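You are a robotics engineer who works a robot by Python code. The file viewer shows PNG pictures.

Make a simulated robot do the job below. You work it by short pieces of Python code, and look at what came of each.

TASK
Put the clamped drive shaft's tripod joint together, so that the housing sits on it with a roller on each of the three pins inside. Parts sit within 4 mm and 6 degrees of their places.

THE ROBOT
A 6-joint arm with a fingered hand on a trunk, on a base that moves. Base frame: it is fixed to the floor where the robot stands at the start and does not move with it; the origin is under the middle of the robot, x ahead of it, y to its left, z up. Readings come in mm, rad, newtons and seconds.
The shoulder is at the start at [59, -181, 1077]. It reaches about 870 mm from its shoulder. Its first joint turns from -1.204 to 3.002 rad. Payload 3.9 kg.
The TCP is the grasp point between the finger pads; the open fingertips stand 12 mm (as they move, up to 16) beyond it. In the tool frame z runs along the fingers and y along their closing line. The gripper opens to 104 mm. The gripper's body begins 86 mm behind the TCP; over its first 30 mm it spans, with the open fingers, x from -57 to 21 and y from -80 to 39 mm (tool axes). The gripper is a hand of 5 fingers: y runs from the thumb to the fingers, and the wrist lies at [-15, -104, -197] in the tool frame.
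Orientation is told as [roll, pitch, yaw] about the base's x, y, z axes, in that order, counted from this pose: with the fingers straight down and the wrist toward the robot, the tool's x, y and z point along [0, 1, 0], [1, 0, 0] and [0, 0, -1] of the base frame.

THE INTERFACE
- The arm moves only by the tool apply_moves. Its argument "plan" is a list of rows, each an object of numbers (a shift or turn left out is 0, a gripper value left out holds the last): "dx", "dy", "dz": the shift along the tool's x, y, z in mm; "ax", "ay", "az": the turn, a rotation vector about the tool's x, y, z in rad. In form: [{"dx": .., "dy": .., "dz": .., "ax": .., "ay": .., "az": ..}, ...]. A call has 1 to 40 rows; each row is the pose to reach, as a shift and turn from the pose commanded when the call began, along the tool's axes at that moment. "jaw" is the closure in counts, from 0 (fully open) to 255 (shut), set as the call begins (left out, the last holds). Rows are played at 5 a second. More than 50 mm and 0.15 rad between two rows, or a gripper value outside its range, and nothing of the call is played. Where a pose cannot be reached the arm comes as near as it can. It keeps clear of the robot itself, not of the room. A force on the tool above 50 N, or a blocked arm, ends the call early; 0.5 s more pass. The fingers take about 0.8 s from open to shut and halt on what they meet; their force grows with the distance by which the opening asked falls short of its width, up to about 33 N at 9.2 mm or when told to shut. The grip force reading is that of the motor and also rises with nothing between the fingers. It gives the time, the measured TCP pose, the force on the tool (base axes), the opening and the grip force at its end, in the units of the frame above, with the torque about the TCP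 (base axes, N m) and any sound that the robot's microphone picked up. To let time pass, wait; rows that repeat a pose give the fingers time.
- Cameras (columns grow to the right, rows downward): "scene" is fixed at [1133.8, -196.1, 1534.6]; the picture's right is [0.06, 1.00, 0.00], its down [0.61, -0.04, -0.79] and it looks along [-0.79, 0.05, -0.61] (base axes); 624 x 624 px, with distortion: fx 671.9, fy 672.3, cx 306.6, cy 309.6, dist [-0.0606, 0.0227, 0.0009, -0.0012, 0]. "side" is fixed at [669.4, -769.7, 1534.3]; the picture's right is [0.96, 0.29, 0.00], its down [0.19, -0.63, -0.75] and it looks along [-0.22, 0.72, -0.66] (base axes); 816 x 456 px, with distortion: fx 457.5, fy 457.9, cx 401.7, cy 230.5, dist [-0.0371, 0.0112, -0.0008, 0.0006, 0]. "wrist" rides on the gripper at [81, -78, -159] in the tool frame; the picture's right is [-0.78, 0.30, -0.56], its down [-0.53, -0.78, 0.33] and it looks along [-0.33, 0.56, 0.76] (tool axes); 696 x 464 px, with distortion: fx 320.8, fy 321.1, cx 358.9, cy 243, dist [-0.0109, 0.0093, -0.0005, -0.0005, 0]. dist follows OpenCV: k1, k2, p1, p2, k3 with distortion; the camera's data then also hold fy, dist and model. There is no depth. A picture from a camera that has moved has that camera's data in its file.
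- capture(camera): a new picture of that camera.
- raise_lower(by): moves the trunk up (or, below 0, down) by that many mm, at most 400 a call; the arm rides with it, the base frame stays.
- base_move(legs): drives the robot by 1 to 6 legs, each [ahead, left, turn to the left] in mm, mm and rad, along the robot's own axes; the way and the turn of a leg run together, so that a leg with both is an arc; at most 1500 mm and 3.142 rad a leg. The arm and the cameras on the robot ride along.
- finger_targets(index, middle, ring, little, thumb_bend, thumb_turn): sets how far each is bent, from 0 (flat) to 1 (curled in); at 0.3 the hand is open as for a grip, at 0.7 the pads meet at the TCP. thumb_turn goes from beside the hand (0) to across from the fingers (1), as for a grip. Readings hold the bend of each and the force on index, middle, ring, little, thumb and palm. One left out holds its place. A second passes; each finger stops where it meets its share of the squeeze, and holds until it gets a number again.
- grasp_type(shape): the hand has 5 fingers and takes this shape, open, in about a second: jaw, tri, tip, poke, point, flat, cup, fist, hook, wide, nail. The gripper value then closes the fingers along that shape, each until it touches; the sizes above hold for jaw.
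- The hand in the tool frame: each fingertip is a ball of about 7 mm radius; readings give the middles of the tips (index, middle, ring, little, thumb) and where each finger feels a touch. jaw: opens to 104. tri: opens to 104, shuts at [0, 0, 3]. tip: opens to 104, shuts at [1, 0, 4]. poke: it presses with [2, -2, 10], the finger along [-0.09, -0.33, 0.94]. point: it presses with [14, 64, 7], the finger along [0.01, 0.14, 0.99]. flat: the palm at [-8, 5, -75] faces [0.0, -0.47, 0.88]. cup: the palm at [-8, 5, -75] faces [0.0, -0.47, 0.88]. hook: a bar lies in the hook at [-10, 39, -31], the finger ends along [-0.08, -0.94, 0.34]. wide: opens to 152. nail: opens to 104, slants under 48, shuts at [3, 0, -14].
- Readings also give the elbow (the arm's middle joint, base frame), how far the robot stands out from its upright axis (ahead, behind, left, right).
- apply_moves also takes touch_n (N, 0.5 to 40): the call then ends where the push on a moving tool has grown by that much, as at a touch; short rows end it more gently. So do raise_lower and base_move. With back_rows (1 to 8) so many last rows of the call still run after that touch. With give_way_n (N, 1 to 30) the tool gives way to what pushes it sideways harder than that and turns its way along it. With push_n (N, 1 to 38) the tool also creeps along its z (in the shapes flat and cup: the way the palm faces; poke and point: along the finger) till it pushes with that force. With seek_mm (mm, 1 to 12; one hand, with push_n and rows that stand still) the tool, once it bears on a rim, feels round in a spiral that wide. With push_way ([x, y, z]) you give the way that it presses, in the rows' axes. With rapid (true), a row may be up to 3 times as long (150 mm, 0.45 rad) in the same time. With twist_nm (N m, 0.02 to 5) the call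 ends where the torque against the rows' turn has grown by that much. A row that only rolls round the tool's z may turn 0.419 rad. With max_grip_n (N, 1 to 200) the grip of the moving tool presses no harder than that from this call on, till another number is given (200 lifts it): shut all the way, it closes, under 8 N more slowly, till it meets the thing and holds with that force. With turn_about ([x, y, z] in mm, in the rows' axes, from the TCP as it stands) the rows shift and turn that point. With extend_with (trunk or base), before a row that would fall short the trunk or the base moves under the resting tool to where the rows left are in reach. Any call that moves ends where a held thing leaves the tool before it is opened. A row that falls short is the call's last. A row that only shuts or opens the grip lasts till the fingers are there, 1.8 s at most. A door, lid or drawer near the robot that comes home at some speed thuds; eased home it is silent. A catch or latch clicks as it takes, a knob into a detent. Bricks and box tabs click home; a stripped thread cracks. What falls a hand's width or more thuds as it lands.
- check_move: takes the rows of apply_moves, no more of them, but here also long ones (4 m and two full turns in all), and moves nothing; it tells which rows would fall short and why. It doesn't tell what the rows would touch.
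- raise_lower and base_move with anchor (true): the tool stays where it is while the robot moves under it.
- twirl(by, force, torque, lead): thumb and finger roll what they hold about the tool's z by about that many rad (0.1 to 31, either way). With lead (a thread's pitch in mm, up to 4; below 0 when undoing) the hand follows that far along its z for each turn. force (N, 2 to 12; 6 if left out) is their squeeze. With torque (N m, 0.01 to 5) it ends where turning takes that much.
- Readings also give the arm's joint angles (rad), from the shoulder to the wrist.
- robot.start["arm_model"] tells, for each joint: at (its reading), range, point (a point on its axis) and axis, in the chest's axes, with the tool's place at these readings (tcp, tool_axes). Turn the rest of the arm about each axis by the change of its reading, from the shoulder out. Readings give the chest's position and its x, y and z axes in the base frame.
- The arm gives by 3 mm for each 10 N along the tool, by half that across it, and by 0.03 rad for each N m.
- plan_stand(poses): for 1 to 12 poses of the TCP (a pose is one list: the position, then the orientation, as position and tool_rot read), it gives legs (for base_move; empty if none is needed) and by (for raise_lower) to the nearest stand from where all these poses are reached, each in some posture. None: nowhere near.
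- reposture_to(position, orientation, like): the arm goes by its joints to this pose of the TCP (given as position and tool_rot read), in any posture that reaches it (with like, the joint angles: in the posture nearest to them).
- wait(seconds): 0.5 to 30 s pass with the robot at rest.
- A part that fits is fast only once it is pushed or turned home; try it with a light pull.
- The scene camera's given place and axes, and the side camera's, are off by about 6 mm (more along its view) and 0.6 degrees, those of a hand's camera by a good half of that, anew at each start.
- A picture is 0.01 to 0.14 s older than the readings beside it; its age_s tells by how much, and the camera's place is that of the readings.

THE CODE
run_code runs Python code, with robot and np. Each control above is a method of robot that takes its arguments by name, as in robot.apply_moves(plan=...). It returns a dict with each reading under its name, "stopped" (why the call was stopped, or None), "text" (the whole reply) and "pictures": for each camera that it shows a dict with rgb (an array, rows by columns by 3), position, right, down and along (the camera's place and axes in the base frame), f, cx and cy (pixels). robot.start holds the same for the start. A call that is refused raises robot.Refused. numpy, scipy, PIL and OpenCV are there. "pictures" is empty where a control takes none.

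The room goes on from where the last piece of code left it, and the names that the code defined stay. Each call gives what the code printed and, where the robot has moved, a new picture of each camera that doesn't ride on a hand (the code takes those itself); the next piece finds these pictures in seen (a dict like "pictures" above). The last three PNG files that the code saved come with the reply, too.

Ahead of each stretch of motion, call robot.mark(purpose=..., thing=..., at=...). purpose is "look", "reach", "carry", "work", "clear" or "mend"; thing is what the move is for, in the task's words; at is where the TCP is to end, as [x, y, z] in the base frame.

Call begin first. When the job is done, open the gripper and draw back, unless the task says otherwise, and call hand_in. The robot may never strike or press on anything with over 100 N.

Request:
begin()

```text
The code runs in /workdir/runs/start0.
clock: 0.0
position: [320.1, -375.9, 1161.7]
tool_rot: [0.002, -0.001, 0.001]
contact_force: [-0.2, 0.3, -0.5]
wrist_torque: [-0.02, 0.01, 0.03]
gripper_width: 103.6
finger_force: 0.0
shape: jaw
bend: [0.3, 0.3, 0.3, 0.3, 0.3, 0.97]
finger forces: [0.1, 0.0, 0.1, 0.0, 0.0, 0.0]
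fingertips: [[5.4, 57.8, 2.5], [-10.8, 59.2, 4.6], [-28.1, 59.3, -0.4], [-43.5, 57.1, -18.7], [0.4, -58.5, 2.1]]
joint angles: [1.098, 1.944, 0.0, 2.243, 2.023, -1.557, 0.618]
elbow: [-17.8, -489.7, 1174.5]
trunk travel left (down, up): [-191.0, 266.0]
robot x, y, heading: [1.9, 1.1, -0.002]
stands out: [396.0, 284.0, 284.0, 573.0]
chest position: [20.1, -3.6, 1082.9]
chest axes: [[0.9827, 0.0007, -0.1851], [0.0, 1.0, 0.0037], [0.1851, -0.0036, 0.9827]]
at 0 s; pictures: scene, side
```

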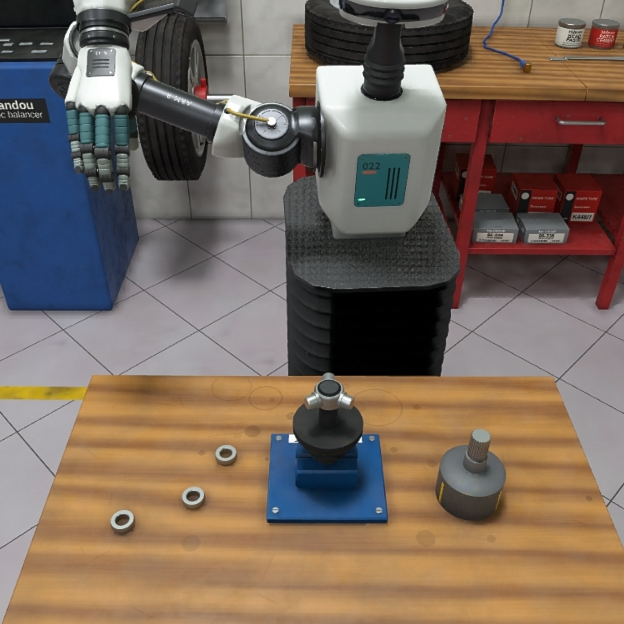

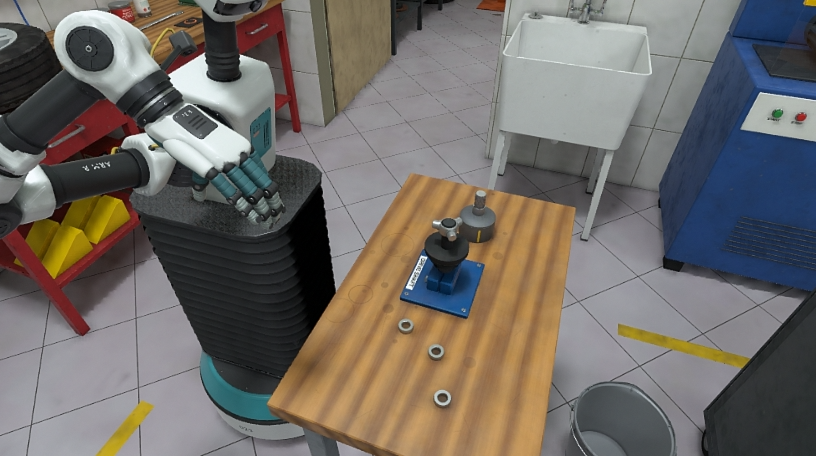

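```python
import numpy as np, cv2
from PIL import Image
print(robot.start.keys())
for k,v in robot.start.items():
    if k not in('pictures','text'): print(k,v)
for c,p in robot.start['pictures'].items():
    print(c,{k:(v if k!='rgb' else v.shape) for k,v in p.items()})
P0=robot.start['pictures']
def crop(p,x0,y0,x1,y1,s,name):
    im=Image.fromarray(p['rgb'] if isinstance(p,dict) else p).crop((x0,y0,x1,y1)).resize(((x1-x0)*s,(y1-y0)*s),Image.LANCZOS)
    im.save(name)
crop(P0['scene'],250,360,410,540,6,'a.png')
crop(P0['side'],390,180,510,330,7,'b.png')
crop(P0['scene'],420,410,530,530,8,'c.png')
```

```text
dict_keys(['stopped', 'text', 'clock', 'position', 'tool_rot', 'contact_force', 'wrist_torque', 'gripper_width', 'finger_force', 'shape', 'bend', 'finger forces', 'fingertips', 'joint angles', 'elbow', 'trunk travel left (down, up)', 'robot x, y, heading', 'stands out', 'chest position', 'chest axes', 'pictures', 'arm_model'])
stopped None
clock 0.0
position [320.1, -375.9, 1161.7]
tool_rot [0.002, -0.001, 0.001]
contact_force [-0.2, 0.3, -0.5]
wrist_torque [-0.02, 0.01, 0.03]
gripper_width 103.6
finger_force 0.0
shape jaw
bend [0.3, 0.3, 0.3, 0.3, 0.3, 0.97]
finger forces [0.1, 0.0, 0.1, 0.0, 0.0, 0.0]
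fingertips [[5.4, 57.8, 2.5], [-10.8, 59.2, 4.6], [-28.1, 59.3, -0.4], [-43.5, 57.1, -18.7], [0.4, -58.5, 2.1]]
joint angles [1.098, 1.944, 0.0, 2.243, 2.023, -1.557, 0.618]
elbow [-17.8, -489.7, 1174.5]
trunk travel left (down, up) [-191.0, 266.0]
robot x, y, heading [1.9, 1.1, -0.002]
stands out [396.0, 284.0, 284.0, 573.0]
chest position [20.1, -3.6, 1082.9]
chest axes [[0.9827, 0.0007, -0.1851], [0.0, 1.0, 0.0037], [0.1851, -0.0036, 0.9827]]
arm_model {'at': [1.09816, 1.9436, 0.0, 2.2424, 2.02319, -1.55771, 0.61732], 'range': [[-1.15192, 2.96706], [-0.40143, 2.56563], [0.0, 0.0], [0.03491, 2.51327], [-2.86234, 2.86234], [-2.00713, 2.00713], [-3.00197, 3.00197]], 'point': [[39.2, -107.6, 1.4], [39.1, -177.3, 1.6], [6.9, -269.7, 18.4], [-54.8, -485.2, 84.2], [0.2, -450.5, 162.1], [139.2, -380.9, 310.8], [179.9, -381.1, 273.8]], 'axis': [[-0.0007, -1.0, 0.0036], [-0.4548, -0.0029, -0.8906], [0.0, 0.0, 0.0], [-0.8292, 0.3663, 0.4222], [0.5582, 0.5813, 0.592], [0.3882, -0.8136, 0.4329], [0.7405, -0.0042, -0.672]], 'slides': [False, False, False, False, False, False, False], 'tcp': [278.7, -367.0, 136.5], 'tool_axes': [[0.001, 1.0, -0.0052], [0.9824, 0.0, 0.187], [0.187, -0.0053, -0.9823]]}
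scene {'position': array([1133.8, -196.1, 1534.6]), 'right': array([0.0638, 0.998 , 0.    ]), 'down': array([ 0.6127, -0.0392, -0.7894]), 'along': array([-0.7877,  0.0504, -0.6139]), 'f': 671.9, 'cx': 306.6, 'cy': 309.6, 'fy': 672.3, 'dist': array([-0.0606,  0.0227,  0.0009, -0.0012,  0.    ]), 'model': 'radial', 'age_s': 0.084, 'rgb': (624, 624, 3)}
wrist {'position': array([ 241.9, -295.5, 1321.4]), 'right': array([ 0.296 , -0.7771,  0.5554]), 'down': array([-0.7759, -0.5348, -0.3347]), 'along': array([ 0.5572, -0.3319, -0.7613]), 'f': 320.8, 'cx': 358.9, 'cy': 243.0, 'fy': 321.1, 'dist': array([-0.0109,  0.0093, -0.0005, -0.0005,  0.    ]), 'model': 'radial', 'age_s': 0.049, 'rgb': (464, 696, 3)}
side {'position': array([ 669.4, -769.7, 1534.3]), 'right': array([0.9558, 0.294 , 0.    ]), 'down': array([ 0.1947, -0.6328, -0.7494]), 'along': array([-0.2203,  0.7163, -0.6621]), 'f': 457.5, 'cx': 401.7, 'cy': 230.5, 'fy': 457.9, 'dist': array([-0.0371,  0.0112, -0.0008,  0.0006,  0.    ]), 'model': 'radial', 'age_s': 0.056, 'rgb': (456, 816, 3)}
at 0 s; pictures: a.png, b.png, c.png
```

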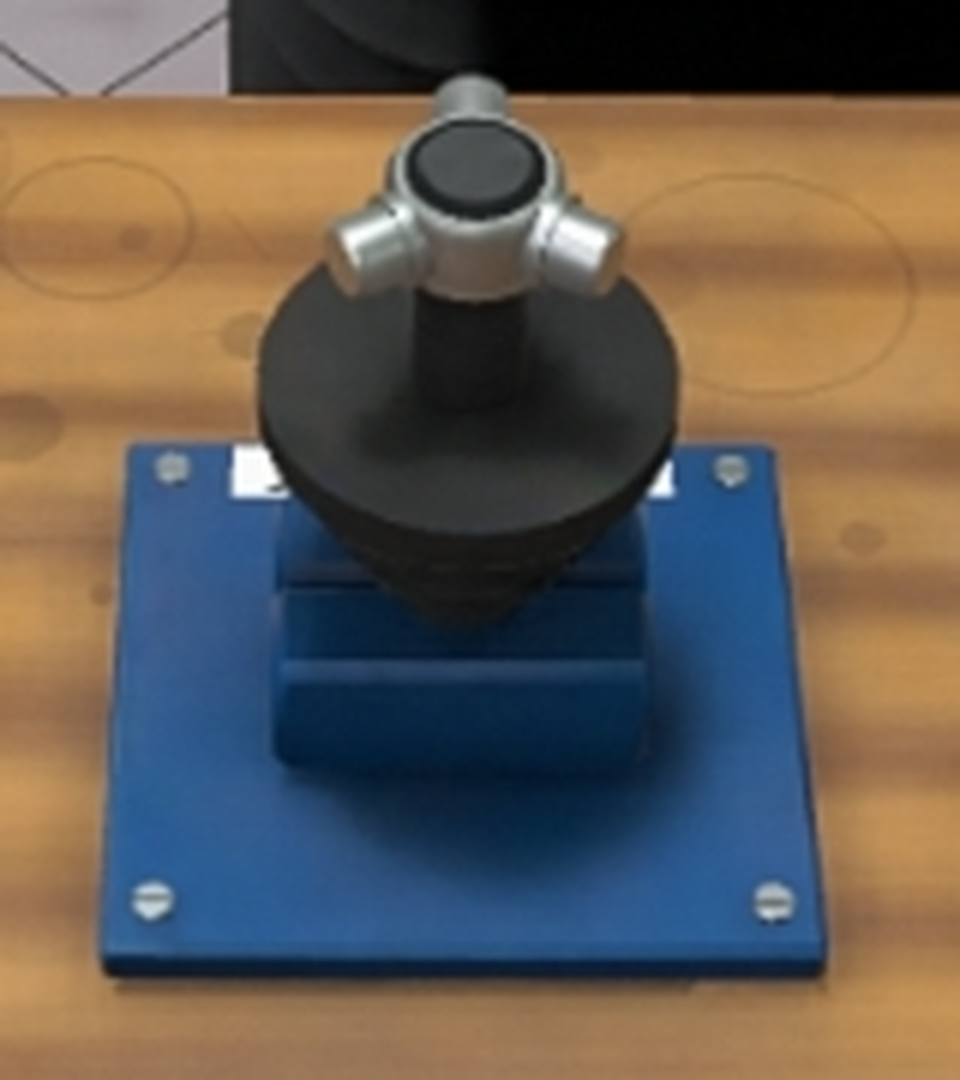

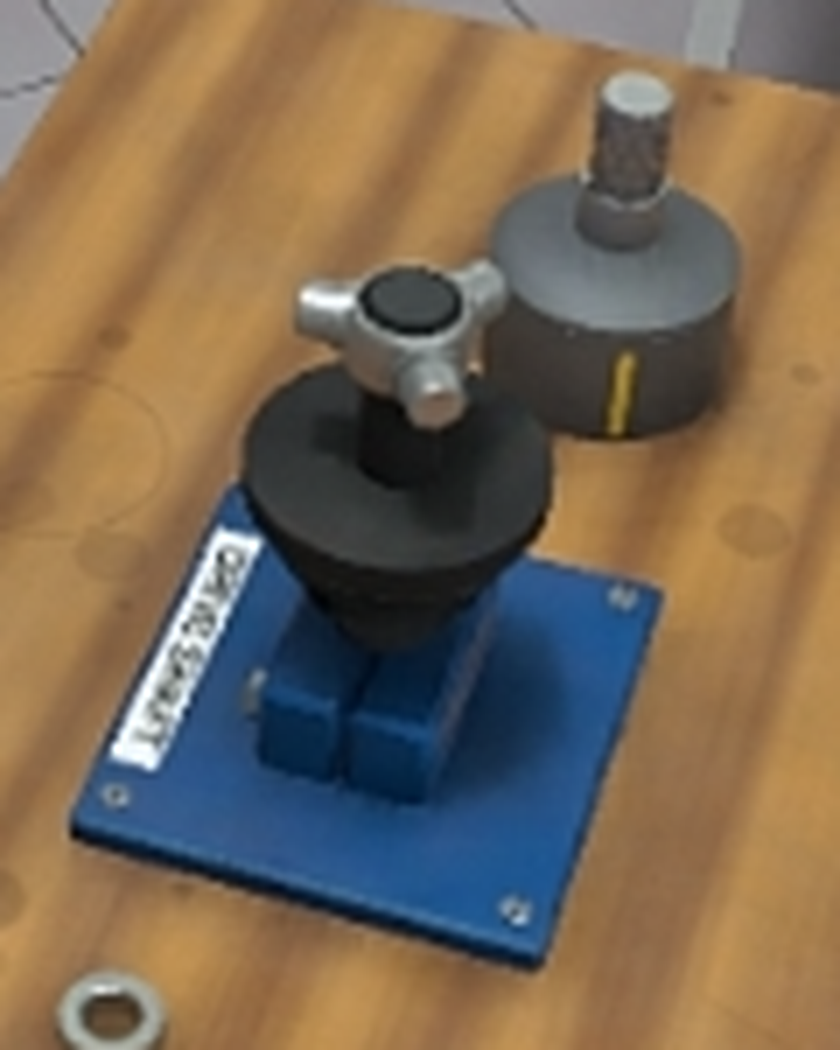

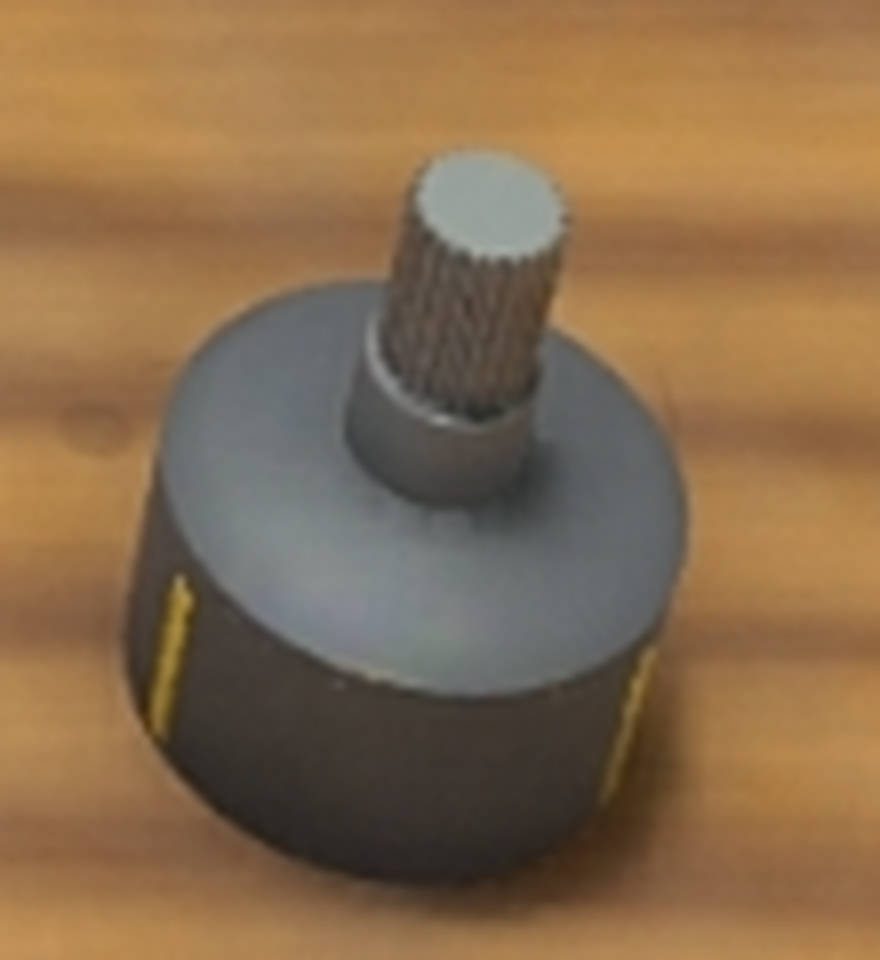

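```python
from scipy.spatial.transform import Rotation as Rot
from scipy.optimize import least_squares
def K(p): return np.array([[p['f'],0,p['cx']],[0,p['fy'],p['cy']],[0,0,1.]])
def CR(p): return np.array([p['right'],p['down'],p['along']])
def ray(p,u,v):
    n=cv2.undistortPoints(np.array([[[u,v]]],float),K(p),np.array(p['dist'],float))[0,0]
    d=CR(p).T@np.array([n[0],n[1],1.]); return np.array(p['position'],float),d/np.linalg.norm(d)
def proj(p,X):
    X=np.atleast_2d(np.array(X,float)); c=(X-p['position'])@CR(p).T
    uv,_=cv2.projectPoints(c,np.zeros(3),np.zeros(3),K(p),np.array(p['dist'],float)); return uv[:,0,:]
def tri(obs):
    A=np.zeros((3,3));b=np.zeros(3);rs=[]
    for p,u,v in obs:
        o,d=ray(p,u,v);M=np.eye(3)-np.outer(d,d);A+=M;b+=M@o;rs.append((o,M))
    X=np.linalg.solve(A,b); return X,[round(float(np.linalg.norm(M@(X-o))),1) for o,M in rs]
def onz(p,u,v,z):
    o,d=ray(p,u,v); return o+d*(z-o[2])/d[2]
np.set_printoptions(precision=2,suppress=True,linewidth=150)
def cs(x,y,x0,y0,s): return (x0+(x+0.5)/s-0.5,y0+(y+0.5)/s-0.5)
S=P0['scene'];D=P0['side']
pts={'shaft top':(cs(476,160,250,360,6),cs(410,296,390,180,7)),
'screw x+y-':(cs(152,899,250,360,6),cs(515,910,390,180,7)),
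'screw x+y+':(cs(774,902,250,360,6),cs(623,597,390,180,7)),
'screw x-y-':(cs(172,467,250,360,6),cs(115,795,390,180,7)),
'pin y- end':(cs(343,262,250,360,6),cs(435,400,390,180,7)),
'housing top':(cs(491,204,420,410,8),cs(637,93,390,180,7)),
'r1':((226,453.5),(405.5,324.5)),'r2':((193,496),(436,350.5)),'r3':((122,520),(442.5,397.5))}
for k,(a,b) in pts.items(): print(k,*tri([(S,*a),(D,*b)]))
Image.fromarray(P0['wrist']['rgb']).resize((1392,928),Image.LANCZOS).save('a.png')
crop(S,100,435,250,545,7,'b.png')
crop(D,385,305,465,415,8,'c.png')
```

```text
shaft top [ 565.38 -131.03  982.49] [5.6, 5.6]
screw x+y- [ 622.3  -199.77  828.87] [6.4, 6.4]
screw x+y+ [629.96 -70.3  827.45] [6.8, 6.8]
screw x-y- [ 503.95 -192.17  828.44] [6.4, 6.4]
pin y- end [ 579.33 -157.59  971.21] [6.5, 6.5]
housing top [601.49  51.58 925.41] [6.8, 6.8]
r1 [ 524.67 -263.74  824.48] [6.5, 6.5]
r2 [ 593.96 -303.56  826.24] [6.2, 6.2]
r3 [ 626.09 -388.81  826.88] [5.9, 5.9]
at 0 s; pictures: a.png, b.png, c.png
```

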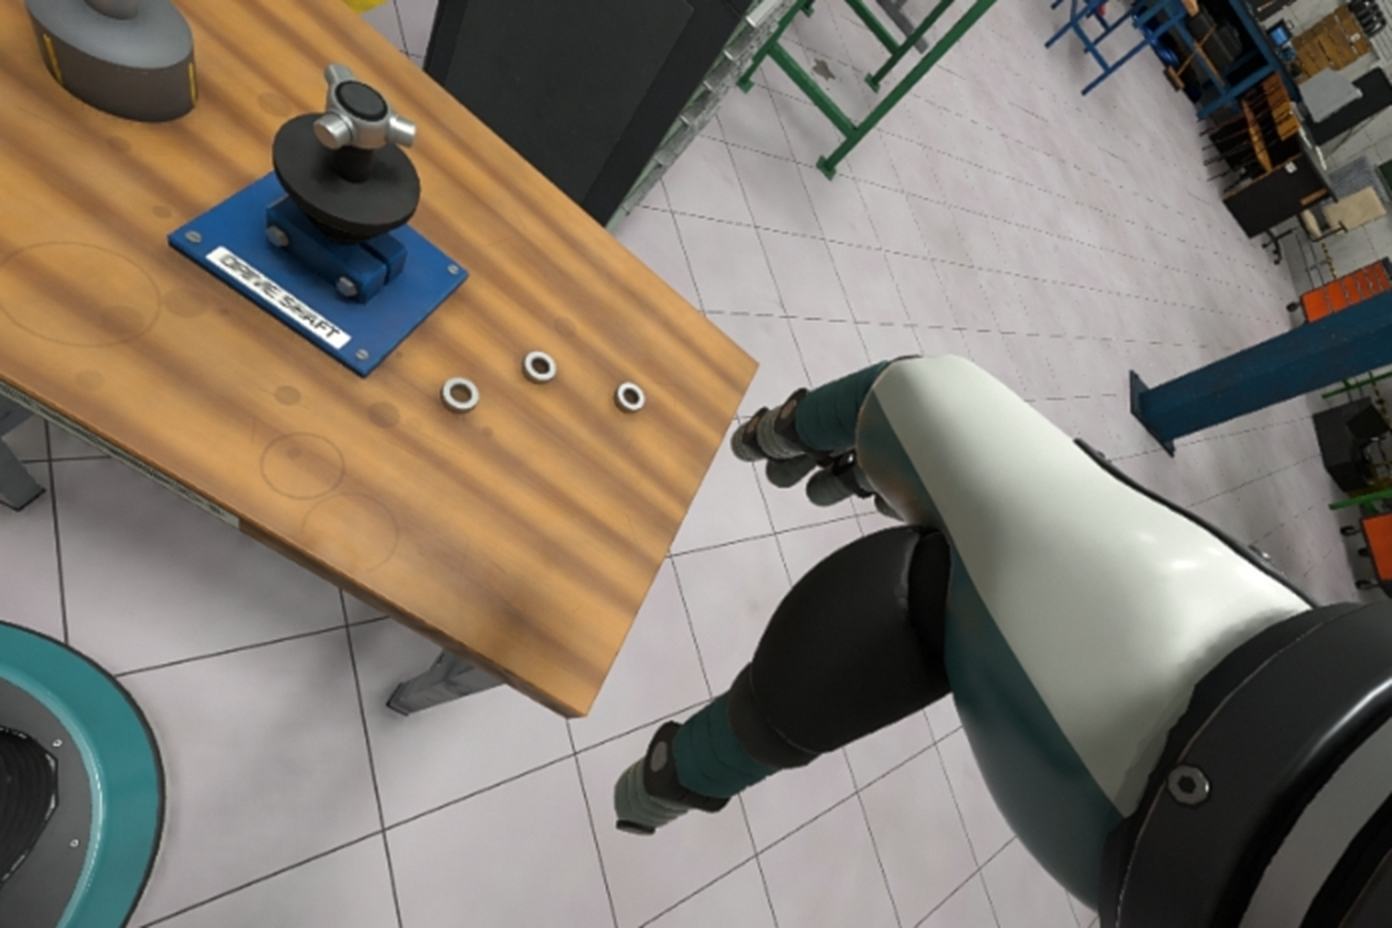

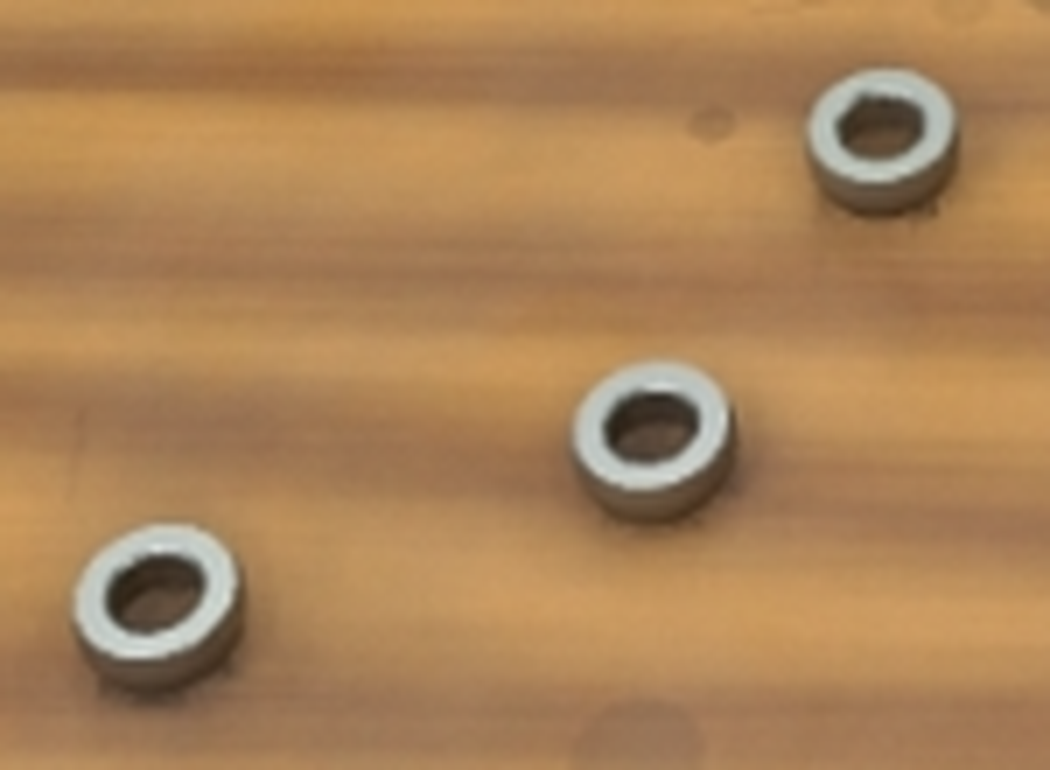

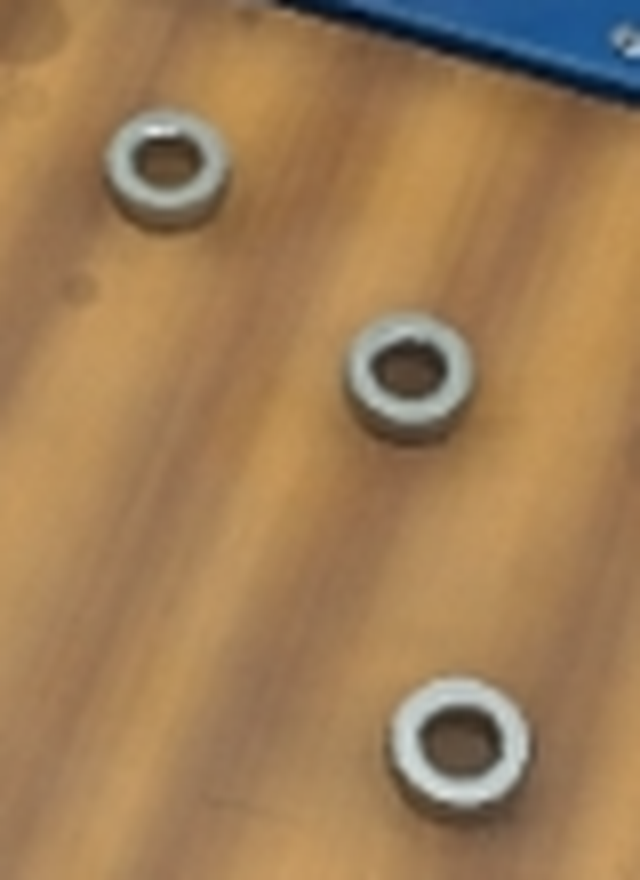

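```python
def cap(c,n=6):
    ps=[]
    for i in range(n):
        r=robot.capture(camera=c); ps.append(r['pictures'][c])
    p=dict(ps[-1]); p['rgb']=np.clip(np.mean([q['rgb'].astype(float) for q in ps],0)+0.5,0,255).astype(np.uint8)
    p['tcp']=np.array(r.get('position',[0,0,0]),float) if 'position' in r else None
    p['r']={k:v for k,v in r.items() if k!='pictures'}
    p['std']=float(np.std(ps[0]['rgb'].astype(float)-ps[-1]['rgb']))
    return p
S0=cap('scene');D0=cap('side');W0=cap('wrist')
print(S0['std'],D0['std'],W0['std'],W0['r'])
crop(W0,70,20,250,200,6,'a.png')
crop(W0,200,160,400,370,5,'b.png')
crop(W0,0,0,130,80,8,'c.png')
```

```text
1.0773993986300028 1.0791052997734552 2.899931741781812 {'stopped': None, 'text': 'taken', 'taken': ''}
at 0 s; pictures: a.png, b.png, c.png
```

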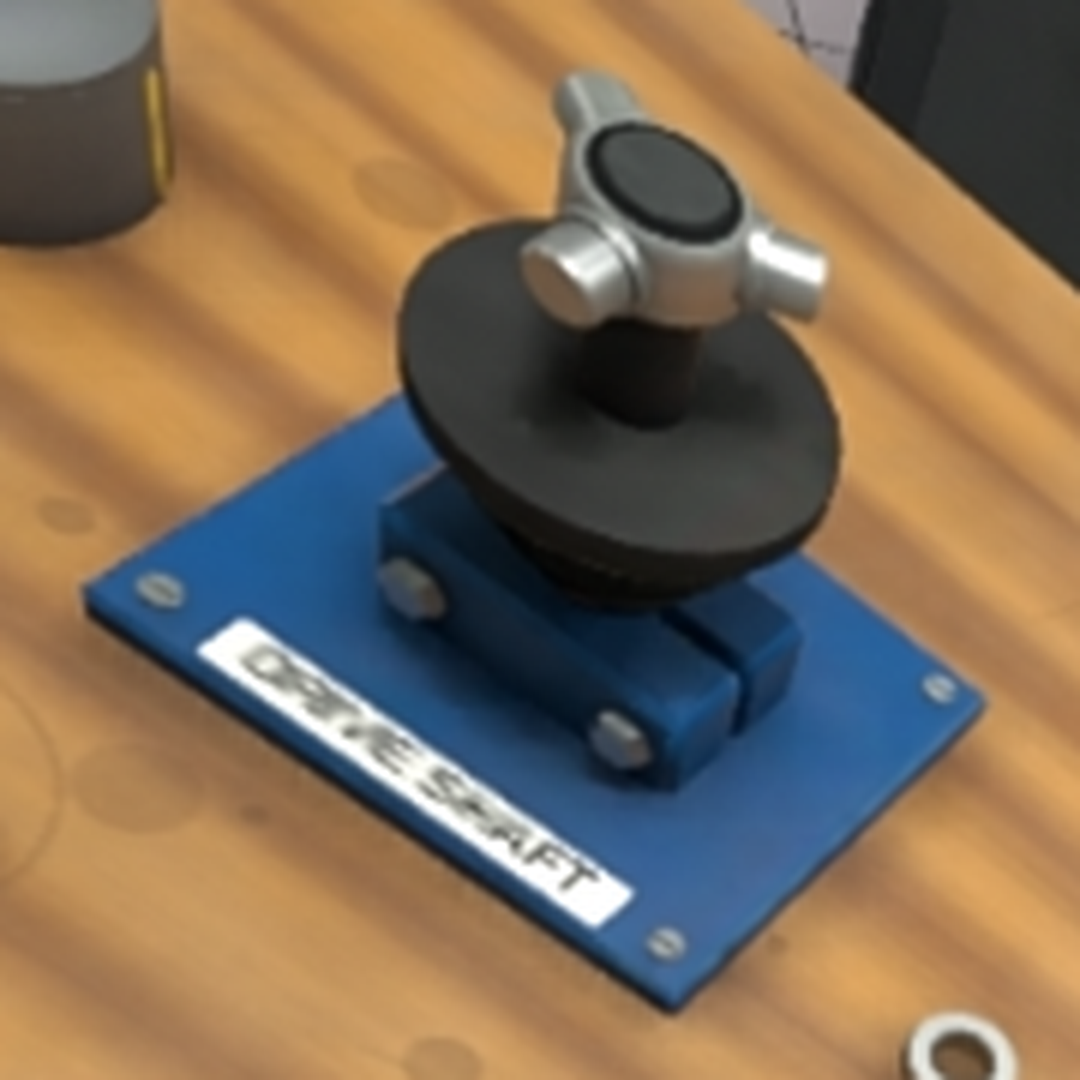

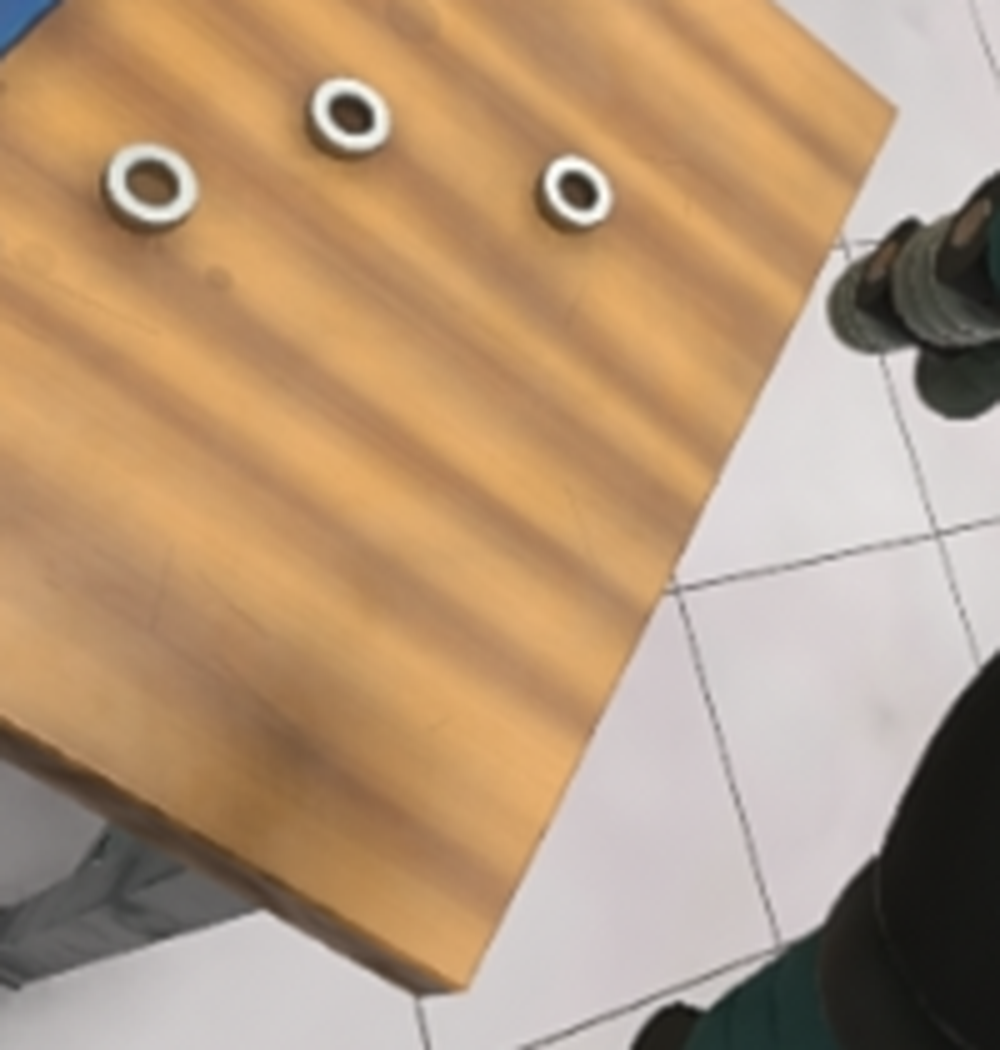

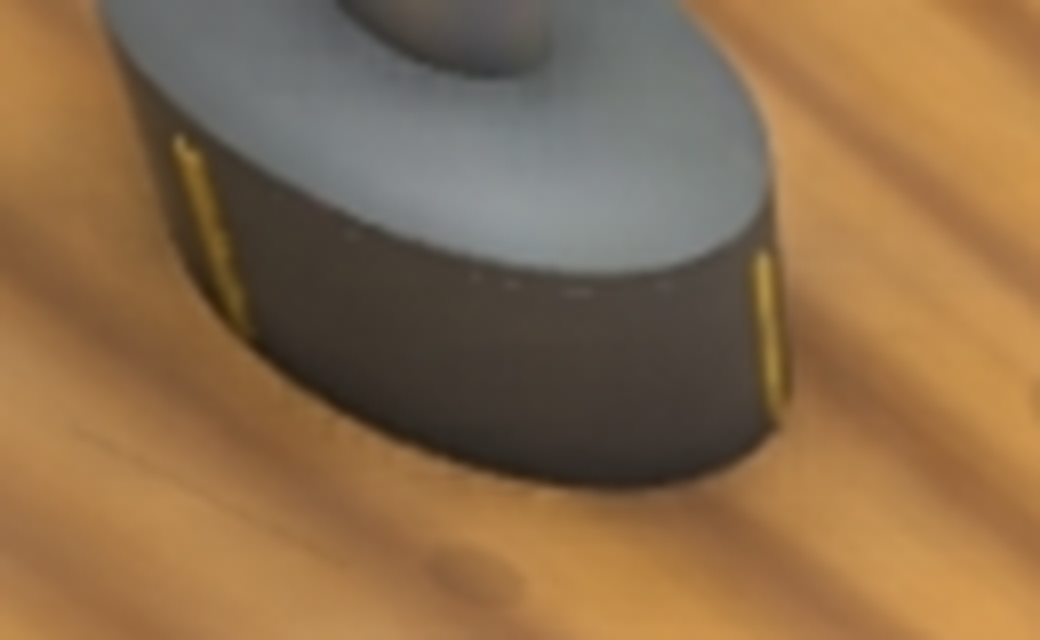

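```python
crop(S0,50,60,170,210,7,'a.png')
crop(D0,180,130,300,240,8,'b.png')
crop(D0,255,160,595,456,4,'c.png')
def Rtool(rpy):
    R0=np.array([[0,1,0],[1,0,0],[0,0,-1.]]).T
    return Rot.from_euler('xyz',rpy).as_matrix()@R0
T0=np.array(robot.start['position']);R0=Rtool(robot.start['tool_rot'])
tips=T0+np.array(robot.start['fingertips'])@R0.T
print(proj(S0,tips),proj(D0,tips),proj(W0,tips))
print((W0['position']-T0)@R0, CR(W0)@R0)
```

```text
[[124.91 178.82]
 [111.71 181.39]
 [ 96.72 178.27]
 [ 81.39 164.18]
 [134.12 139.74]] [[278.84 208.84]
 [274.03 217.86]
 [266.6  223.3 ]
 [255.61 219.4 ]
 [201.24 195.28]] [[370.98 226.98]
 [386.93 238.98]
 [408.94 249.31]
 [441.91 255.1 ]
 [315.37 405.7 ]]
[  80.8   -77.96 -159.62] [[-0.78  0.3  -0.56]
 [-0.53 -0.78  0.33]
 [-0.33  0.56  0.76]]
at 0 s; pictures: a.png, b.png, c.png
```

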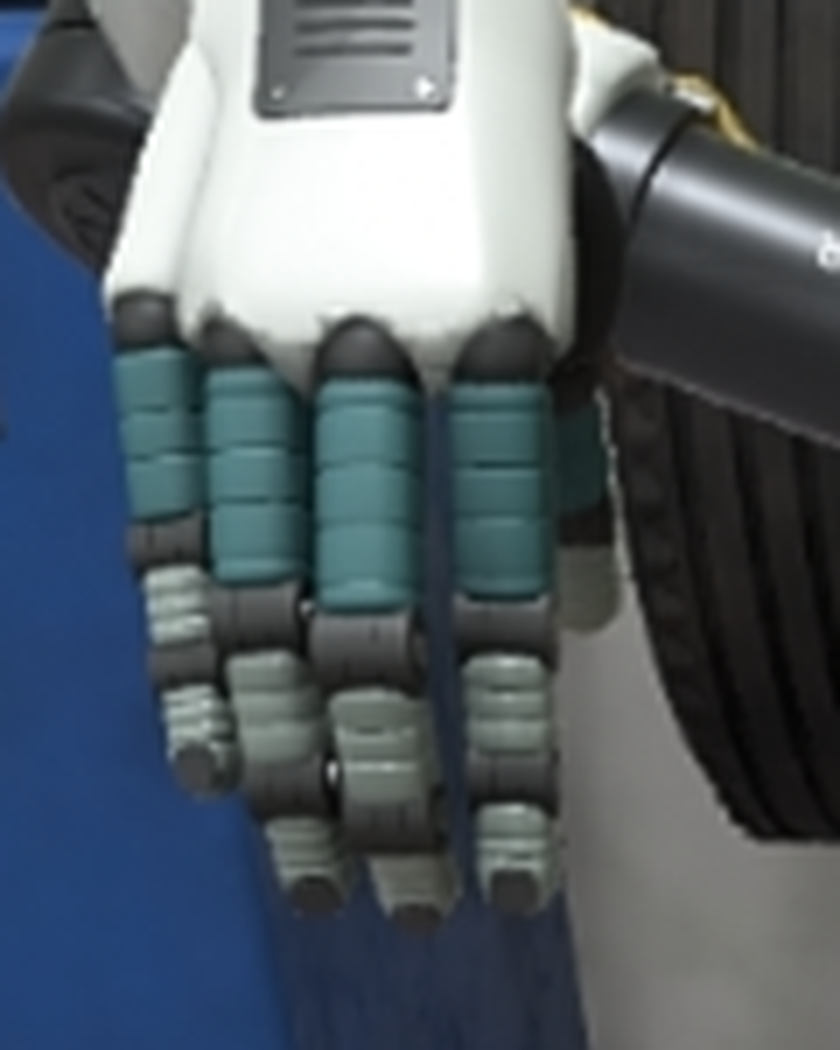

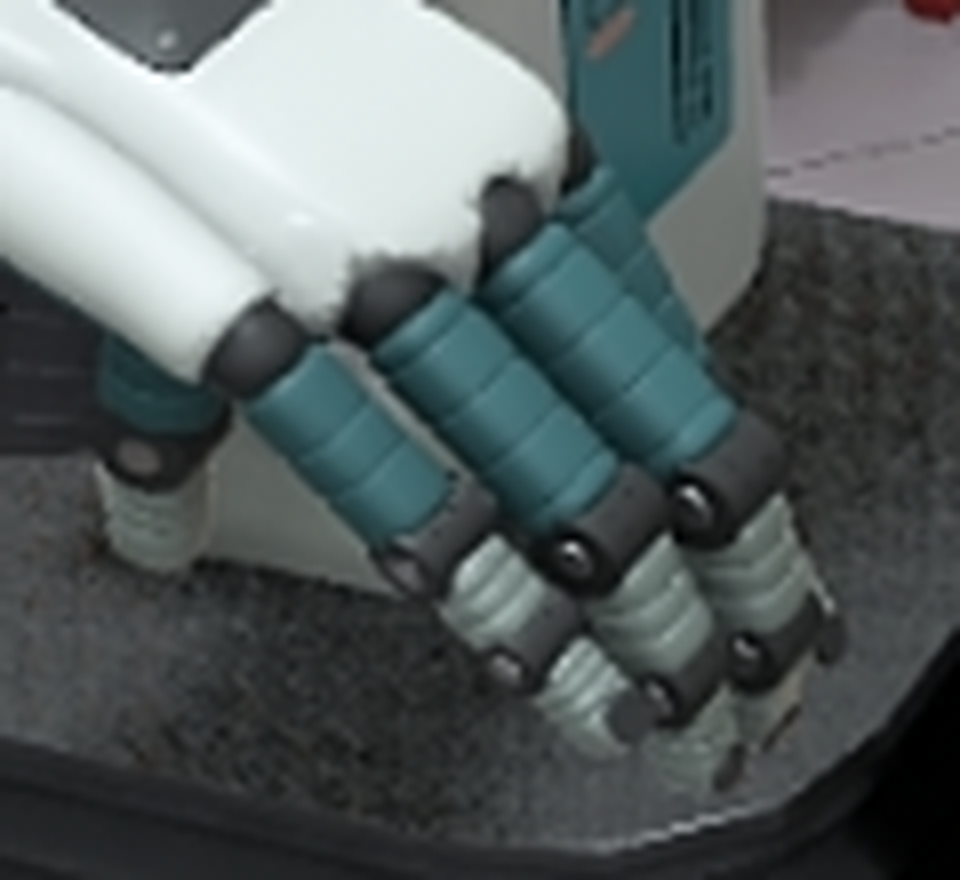

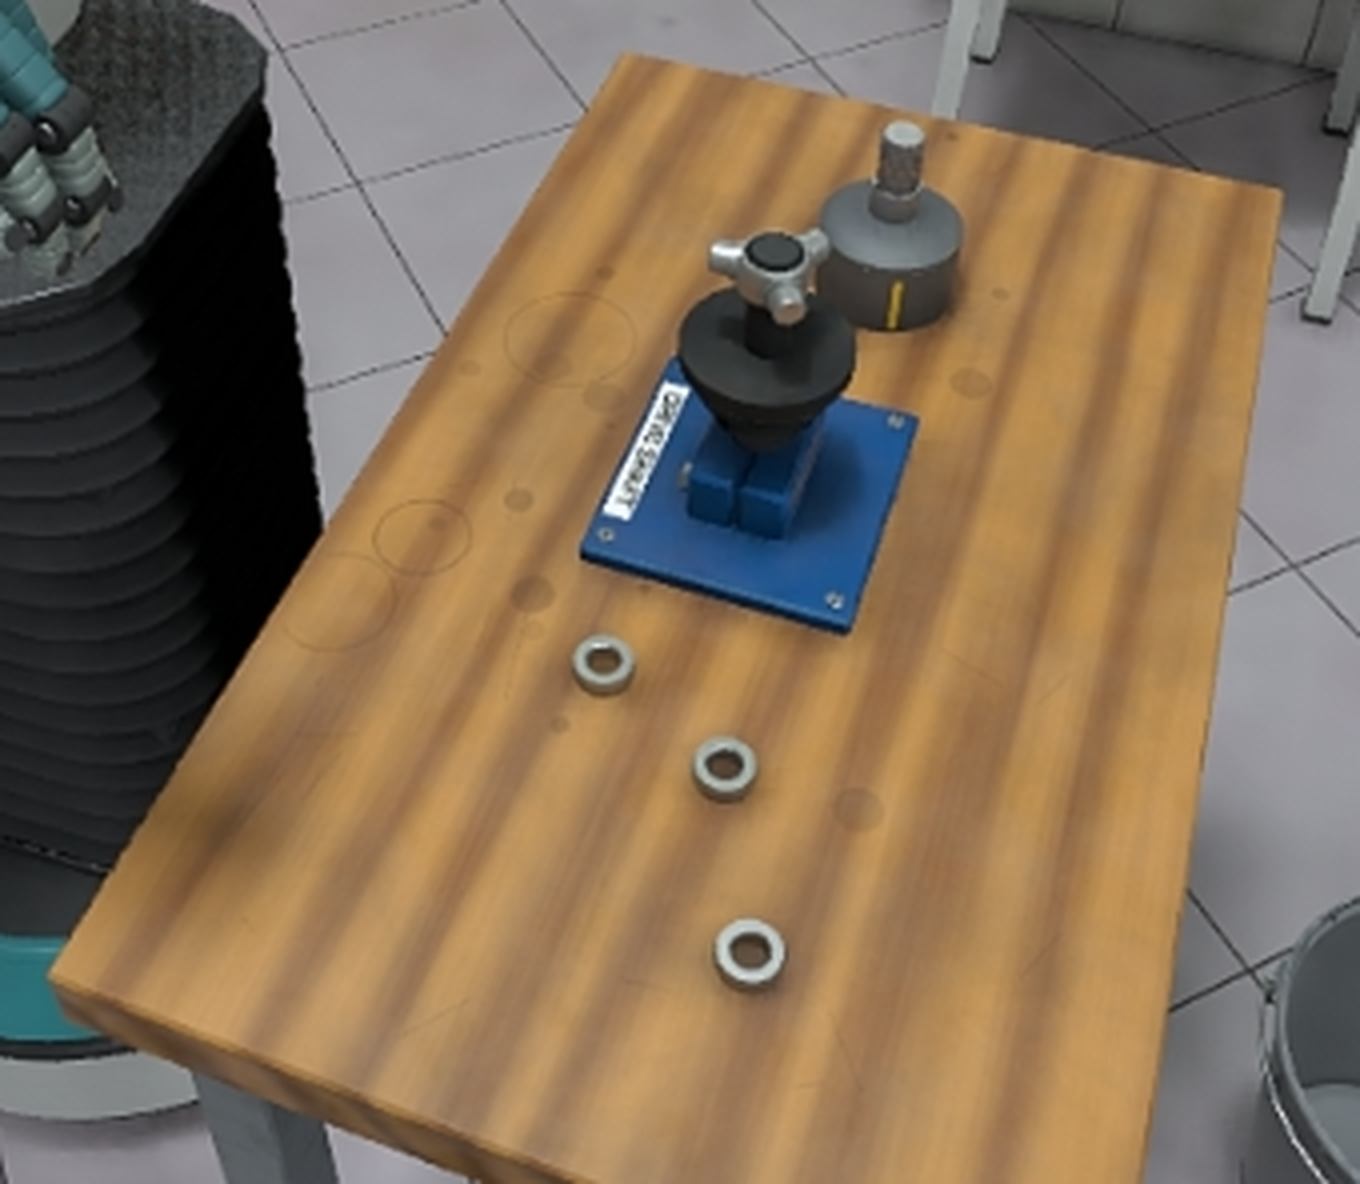

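```python
views={'S':S0,'D':D0,'W0':W0}
camof={'S':'scene','D':'side','W0':'wrist'}
def adj(p,x):
    q=dict(p); R=CR(p); 
    U,_,Vt=np.linalg.svd(R); R=U@Vt
    q['position']=np.array(p['position'])+R.T@x[:3]
    R2=Rot.from_rotvec(x[3:6]).as_matrix()@R
    q['right'],q['down'],q['along']=R2
    return q
sa=lambda x,y:cs(x,y,250,360,6); db=lambda x,y:cs(x,y,390,180,7); dc=lambda x,y:cs(x,y,255,160,4)
wa=lambda x,y:cs(x,y,70,20,6); wb=lambda x,y:cs(x,y,200,160,5); sr=lambda x,y:cs(x,y,100,435,7); dr=lambda x,y:cs(x,y,385,305,8)
OBS={
'top':{'S':sa(476,160),'D':db(410,296),'W0':wa(665,177)},
's+-':{'S':sa(152,899),'D':db(515,910),'W0':wa(938,687)},
's++':{'S':sa(774,902),'D':db(623,597)},
's--':{'S':sa(172,467),'D':db(115,795),'W0':wa(666,943)},
's-+':{'S':sa(731,470),'W0':wa(160,590)},
'htop':{'S':cs(491,204,420,410,8),'D':db(637,93)},
'r1':{'S':sr(882,125),'D':dr(167,160),'W0':wb(151,184)},
'r2':{'S':sr(652,425),'D':dr(409,369),'W0':wb(351,115)},
'r3':{'S':sr(157,592),'D':dr(460,741),'W0':wb(577,190)},
'k1':{'S':sr(712,123),'D':dr(79,288),'W0':wb(218,279)},
'k2':{'S':sa(133,238),'D':dc(438,524)},
'c--':{'S':(91.5,375.5),'D':dc(50,975),'W0':wb(466,988)},
'c-+':{'S':(554,377),'D':dc(624,53)},
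'k3':{'S':sa(860,538),'D':db(113,337) },
}
ANCH=[('S',tips[0],cs(513,878,50,60,7),1.5),('S',tips[4],cs(588,598,50,60,7),1.5),('S',tips[2],cs(308,880,50,60,7),1.5),('S',tips[3],cs(200,760,50,60,7),1.5),
('D',tips[4],cs(155,530,180,130,8),1.5),('D',tips[3],cs(600,715,180,130,8),1.5),
('W0',tips[0],wb(866,313),3),('W0',tips[4],(321,402),3)]
def BA(OBS,ANCH,verbose=True,sig=0.4):
    names=list(OBS); cams=['scene','side','wrist']
    X0=np.array([tri([(views[v],*uv) for v,uv in OBS[n].items()])[0] for n in names])
    wv=[v for v in views if camof[v]=='wrist']
    def un(x):
        C={c:x[6*i:6*i+6] for i,c in enumerate(cams)}
        E={v:x[18+6*i:24+6*i] for i,v in enumerate(wv)}
        V={v:adj(views[v],C[camof[v]]+(E[v] if v in E else 0)) for v in views}
        return C,E,V,x[18+6*len(wv):].reshape(-1,3)
    def res(x):
        C,E,V,X=un(x); r=[]
        for n,P in zip(names,X):
            for v,uv in OBS[n].items(): r+=list((proj(V[v],P)[0]-uv)/sig)
        for v,P,uv,s in ANCH: r+=list((proj(V[v],P)[0]-uv)/s)
        for c in cams:
            k=0.55 if c=='wrist' else 1
            r+=list(C[c][:3]/(k*np.array([4,4,7])))+list(C[c][3:]/(k*0.007))
        for v in wv: r+=list(E[v][:3]/0.4)+list(E[v][3:]/0.0012)
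        ix={n:i for i,n in enumerate(names)}
        for grp in (['s+-','s++','s--','s-+'],['r1','r2','r3'],['k1','k2','k3','c--','c-+']):
            z=np.array([X[ix[n],2] for n in grp if n in ix]); 
            if len(z): r+=list((z-z.mean())/0.3)
        return np.array(r)
    x0=np.r_[np.zeros(18+6*len(wv)),X0.ravel()]
    s=least_squares(res,x0,loss='soft_l1',f_scale=2,x_scale='jac')
    C,E,V,X=un(s.x)
    cov=np.linalg.inv(s.jac.T@s.jac); sd=np.sqrt(np.diag(cov))[18+6*len(wv):].reshape(-1,3)
    if verbose:
        for c in cams: print(c,C[c][:3],np.degrees(C[c][3:]))
        for n,P,e in zip(names,X,sd): print(n,P,e,{v:np.round(proj(V[v],P)[0]-uv,1).tolist() for v,uv in OBS[n].items()})
        for v,P,uv,_ in ANCH: print(v,proj(V[v],P)[0]-uv)
    return C,V,dict(zip(names,X))
C,V,X=BA(OBS,ANCH)
```

```text
scene [ 0.36 -0.18  3.88] [-0.6  -0.17  0.38]
side [-3.39  0.38  0.53] [-0.05 -0.51 -0.13]
wrist [-1.21  1.03 -2.51] [0.07 0.21 0.14]
top [ 566.7  -130.7   989.29] [2.01 1.77 1.57] {'S': [-0.1, -0.0], 'D': [0.0, 0.1], 'W0': [-0.1, -0.0]}
s+- [ 622.07 -197.96  836.23] [2.29 1.7  2.31] {'S': [0.1, 0.1], 'D': [-0.0, -0.3], 'W0': [0.2, 0.2]}
s++ [630.47 -70.27 836.27] [2.51 2.31 2.32] {'S': [0.0, 0.1], 'D': [-0.2, -0.0]}
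s-- [ 504.68 -190.59  836.27] [1.86 1.64 2.31] {'S': [-0.0, 0.1], 'D': [-0.1, -0.0], 'W0': [-0.1, -0.0]}
s-+ [512.53 -63.32 836.19] [2.07 2.27 2.32] {'S': [-0.2, -0.0], 'W0': [-0.1, -0.2]}
htop [603.96  49.05 935.28] [2.67 2.9  2.16] {'S': [0.0, -0.1], 'D': [0.1, 0.1]}
r1 [ 524.41 -262.15  832.7 ] [1.86 1.41 2.3 ] {'S': [-0.1, 0.2], 'D': [-0.2, -0.1], 'W0': [-0.1, -0.0]}
r2 [ 592.59 -301.47  832.68] [2.08 1.39 2.3 ] {'S': [-0.1, 0.1], 'D': [-0.0, -0.2], 'W0': [-0.1, 0.1]}
r3 [ 623.92 -385.57  832.65] [2.15 1.36 2.3 ] {'S': [-0.1, 0.0], 'D': [0.2, -0.3], 'W0': [0.0, 0.3]}
k1 [ 513.3  -295.94  822.13] [1.8  1.33 2.39] {'S': [0.2, 0.3], 'D': [-0.1, 0.2], 'W0': [-0.1, 0.2]}
k2 [ 416.9  -197.67  822.07] [1.86 1.71 2.41] {'S': [0.2, 0.4], 'D': [-0.5, 0.1]}
c-- [ 348.53 -475.6   821.83] [1.45 1.23 2.4 ] {'S': [0.2, -0.4], 'D': [-0.1, 0.1], 'W0': [0.3, -0.2]}
c-+ [392.81 242.41 821.9 ] [2.99 4.33 2.42] {'S': [-0.2, 0.0], 'D': [0.2, -0.6]}
k3 [461.35 -23.28 821.88] [5.86 2.75 2.41] {'S': [0.2, -32.5], 'D': [2.3, 12.2]}
S [-0.02 -0.71]
S [-1.01  0.3 ]
S [ 0.96 -1.76]
S [1.11 1.15]
D [-0.27 -0.14]
D [-0.79  0.82]
W0 [1.14 3.05]
W0 [-1.64 -1.62]
at 0 s; pictures: none, as the robot has not moved
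```

```python
OBS.pop('k3')
C,V,X=BA(OBS,ANCH,False)
print({k:v for k,v in X.items()})
def circ(c,ax,r,n=60):
    ax=np.array(ax,float);ax/=np.linalg.norm(ax)
    u=np.cross(ax,[0,0,1.]) if abs(ax[2])<0.9 else np.cross(ax,[0,1.,0]); u/=np.linalg.norm(u); v=np.cross(ax,u)
    t=np.linspace(0,2*np.pi,n)[:,None]; return np.array(c)+r*(np.cos(t)*u+np.sin(t)*v)
def over(p,curves,box,s,name=None,gamma=1.0):
    x0,y0,x1,y1=[int(b) for b in box]
    im=np.array(Image.fromarray(p['rgb']).crop((x0,y0,x1,y1)).resize(((x1-x0)*s,(y1-y0)*s),Image.BICUBIC))
    if gamma!=1: im=(255*(im/255.)**gamma).astype(np.uint8)
    cols=[(255,0,0),(0,255,0),(0,200,255),(255,0,255),(255,255,0)]
    for i,c in enumerate(curves):
        col=cols[i%5]
        if isinstance(c,tuple): c,col=c[0],cols[c[1]]
        uv=(proj(p,c)-[x0,y0]+0.5)*s-0.5
        if len(uv)==1: cv2.drawMarker(im,tuple(int(round(a)) for a in uv[0]),col,cv2.MARKER_CROSS,10,1)
        else: cv2.polylines(im,[np.round(uv*16).astype(np.int32)],False,col,1,cv2.LINE_AA,4)
    if name: Image.fromarray(im).save(name)
    return im
def boxat(p,P,h):
    u,v=proj(p,P)[0]; return (int(u-h),int(v-h),int(u-h)+2*h,int(v-h)+2*h)
print(tri([(V['S'],*sa(343,262)),(V['D'],*db(435,400))]))
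def hd(a): return np.array([np.cos(np.radians(a)),np.sin(np.radians(a)),0])
def tripod(c,yaw,rp=7.5,Le=32,Ls=20.5,rs=9.5,ztop=12,rt=11):
    cv=[(circ(np.array(c)+[0,0,ztop],[0,0,1],rt),2)]
    for k in range(3):
        d=hd(yaw+120*k); cv+=[(circ(c+d*Le,d,rp),0),(circ(c+d*Ls,d,rs),1)]
    return cv
TC=X['top']-[0,0,12]
ims=[over(V[v],tripod(TC,57),boxat(V[v],TC,30),10) for v in ['S','D','W0']]
Image.fromarray(np.hstack(ims)).save('a.png')
ims=[over(V[v],[circ(X['r2'],[0,0,1],14),circ(X['r2'],[0,0,1],8),circ(X['r2']-[0,0,10.5],[0,0,1],14)],boxat(V[v],X['r2'],18),16) for v in ['S','D','W0']]
Image.fromarray(np.hstack(ims)).save('b.png')
H=X['htop'].copy()
def hous(H,zt=822):
    f=lambda z,r:circ([H[0],H[1],z],[0,0,1],r)
    return [f(H[2],11),f(zt,41),f(zt+52,41),f(H[2]-36,14),f(zt+60,14)]
ims=[over(V[v],hous(H),boxat(V[v],H-[0,0,60],55),6) for v in ['S','D','W0']]
Image.fromarray(np.hstack(ims)).save('c.png')
```

```text
{'top': array([ 566.68, -131.18,  989.28]), 's+-': array([ 621.9 , -198.57,  836.27]), 's++': array([630.36, -70.96, 836.29]), 's--': array([ 504.6 , -191.14,  836.32]), 's-+': array([512.59, -63.97, 836.2 ]), 'htop': array([603.98,  48.35, 935.2 ]), 'r1': array([ 524.29, -262.69,  832.88]), 'r2': array([ 592.41, -302.02,  832.87]), 'r3': array([ 623.67, -386.11,  832.85]), 'k1': array([ 513.17, -296.47,  822.42]), 'k2': array([ 416.96, -198.22,  822.37]), 'c--': array([ 348.37, -475.98,  822.14]), 'c-+': array([393.48, 241.17, 822.19])}
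(array([ 580.14, -157.22,  977.68]), [0.9, 0.9])
at 0 s; pictures: a.png, b.png, c.png
```

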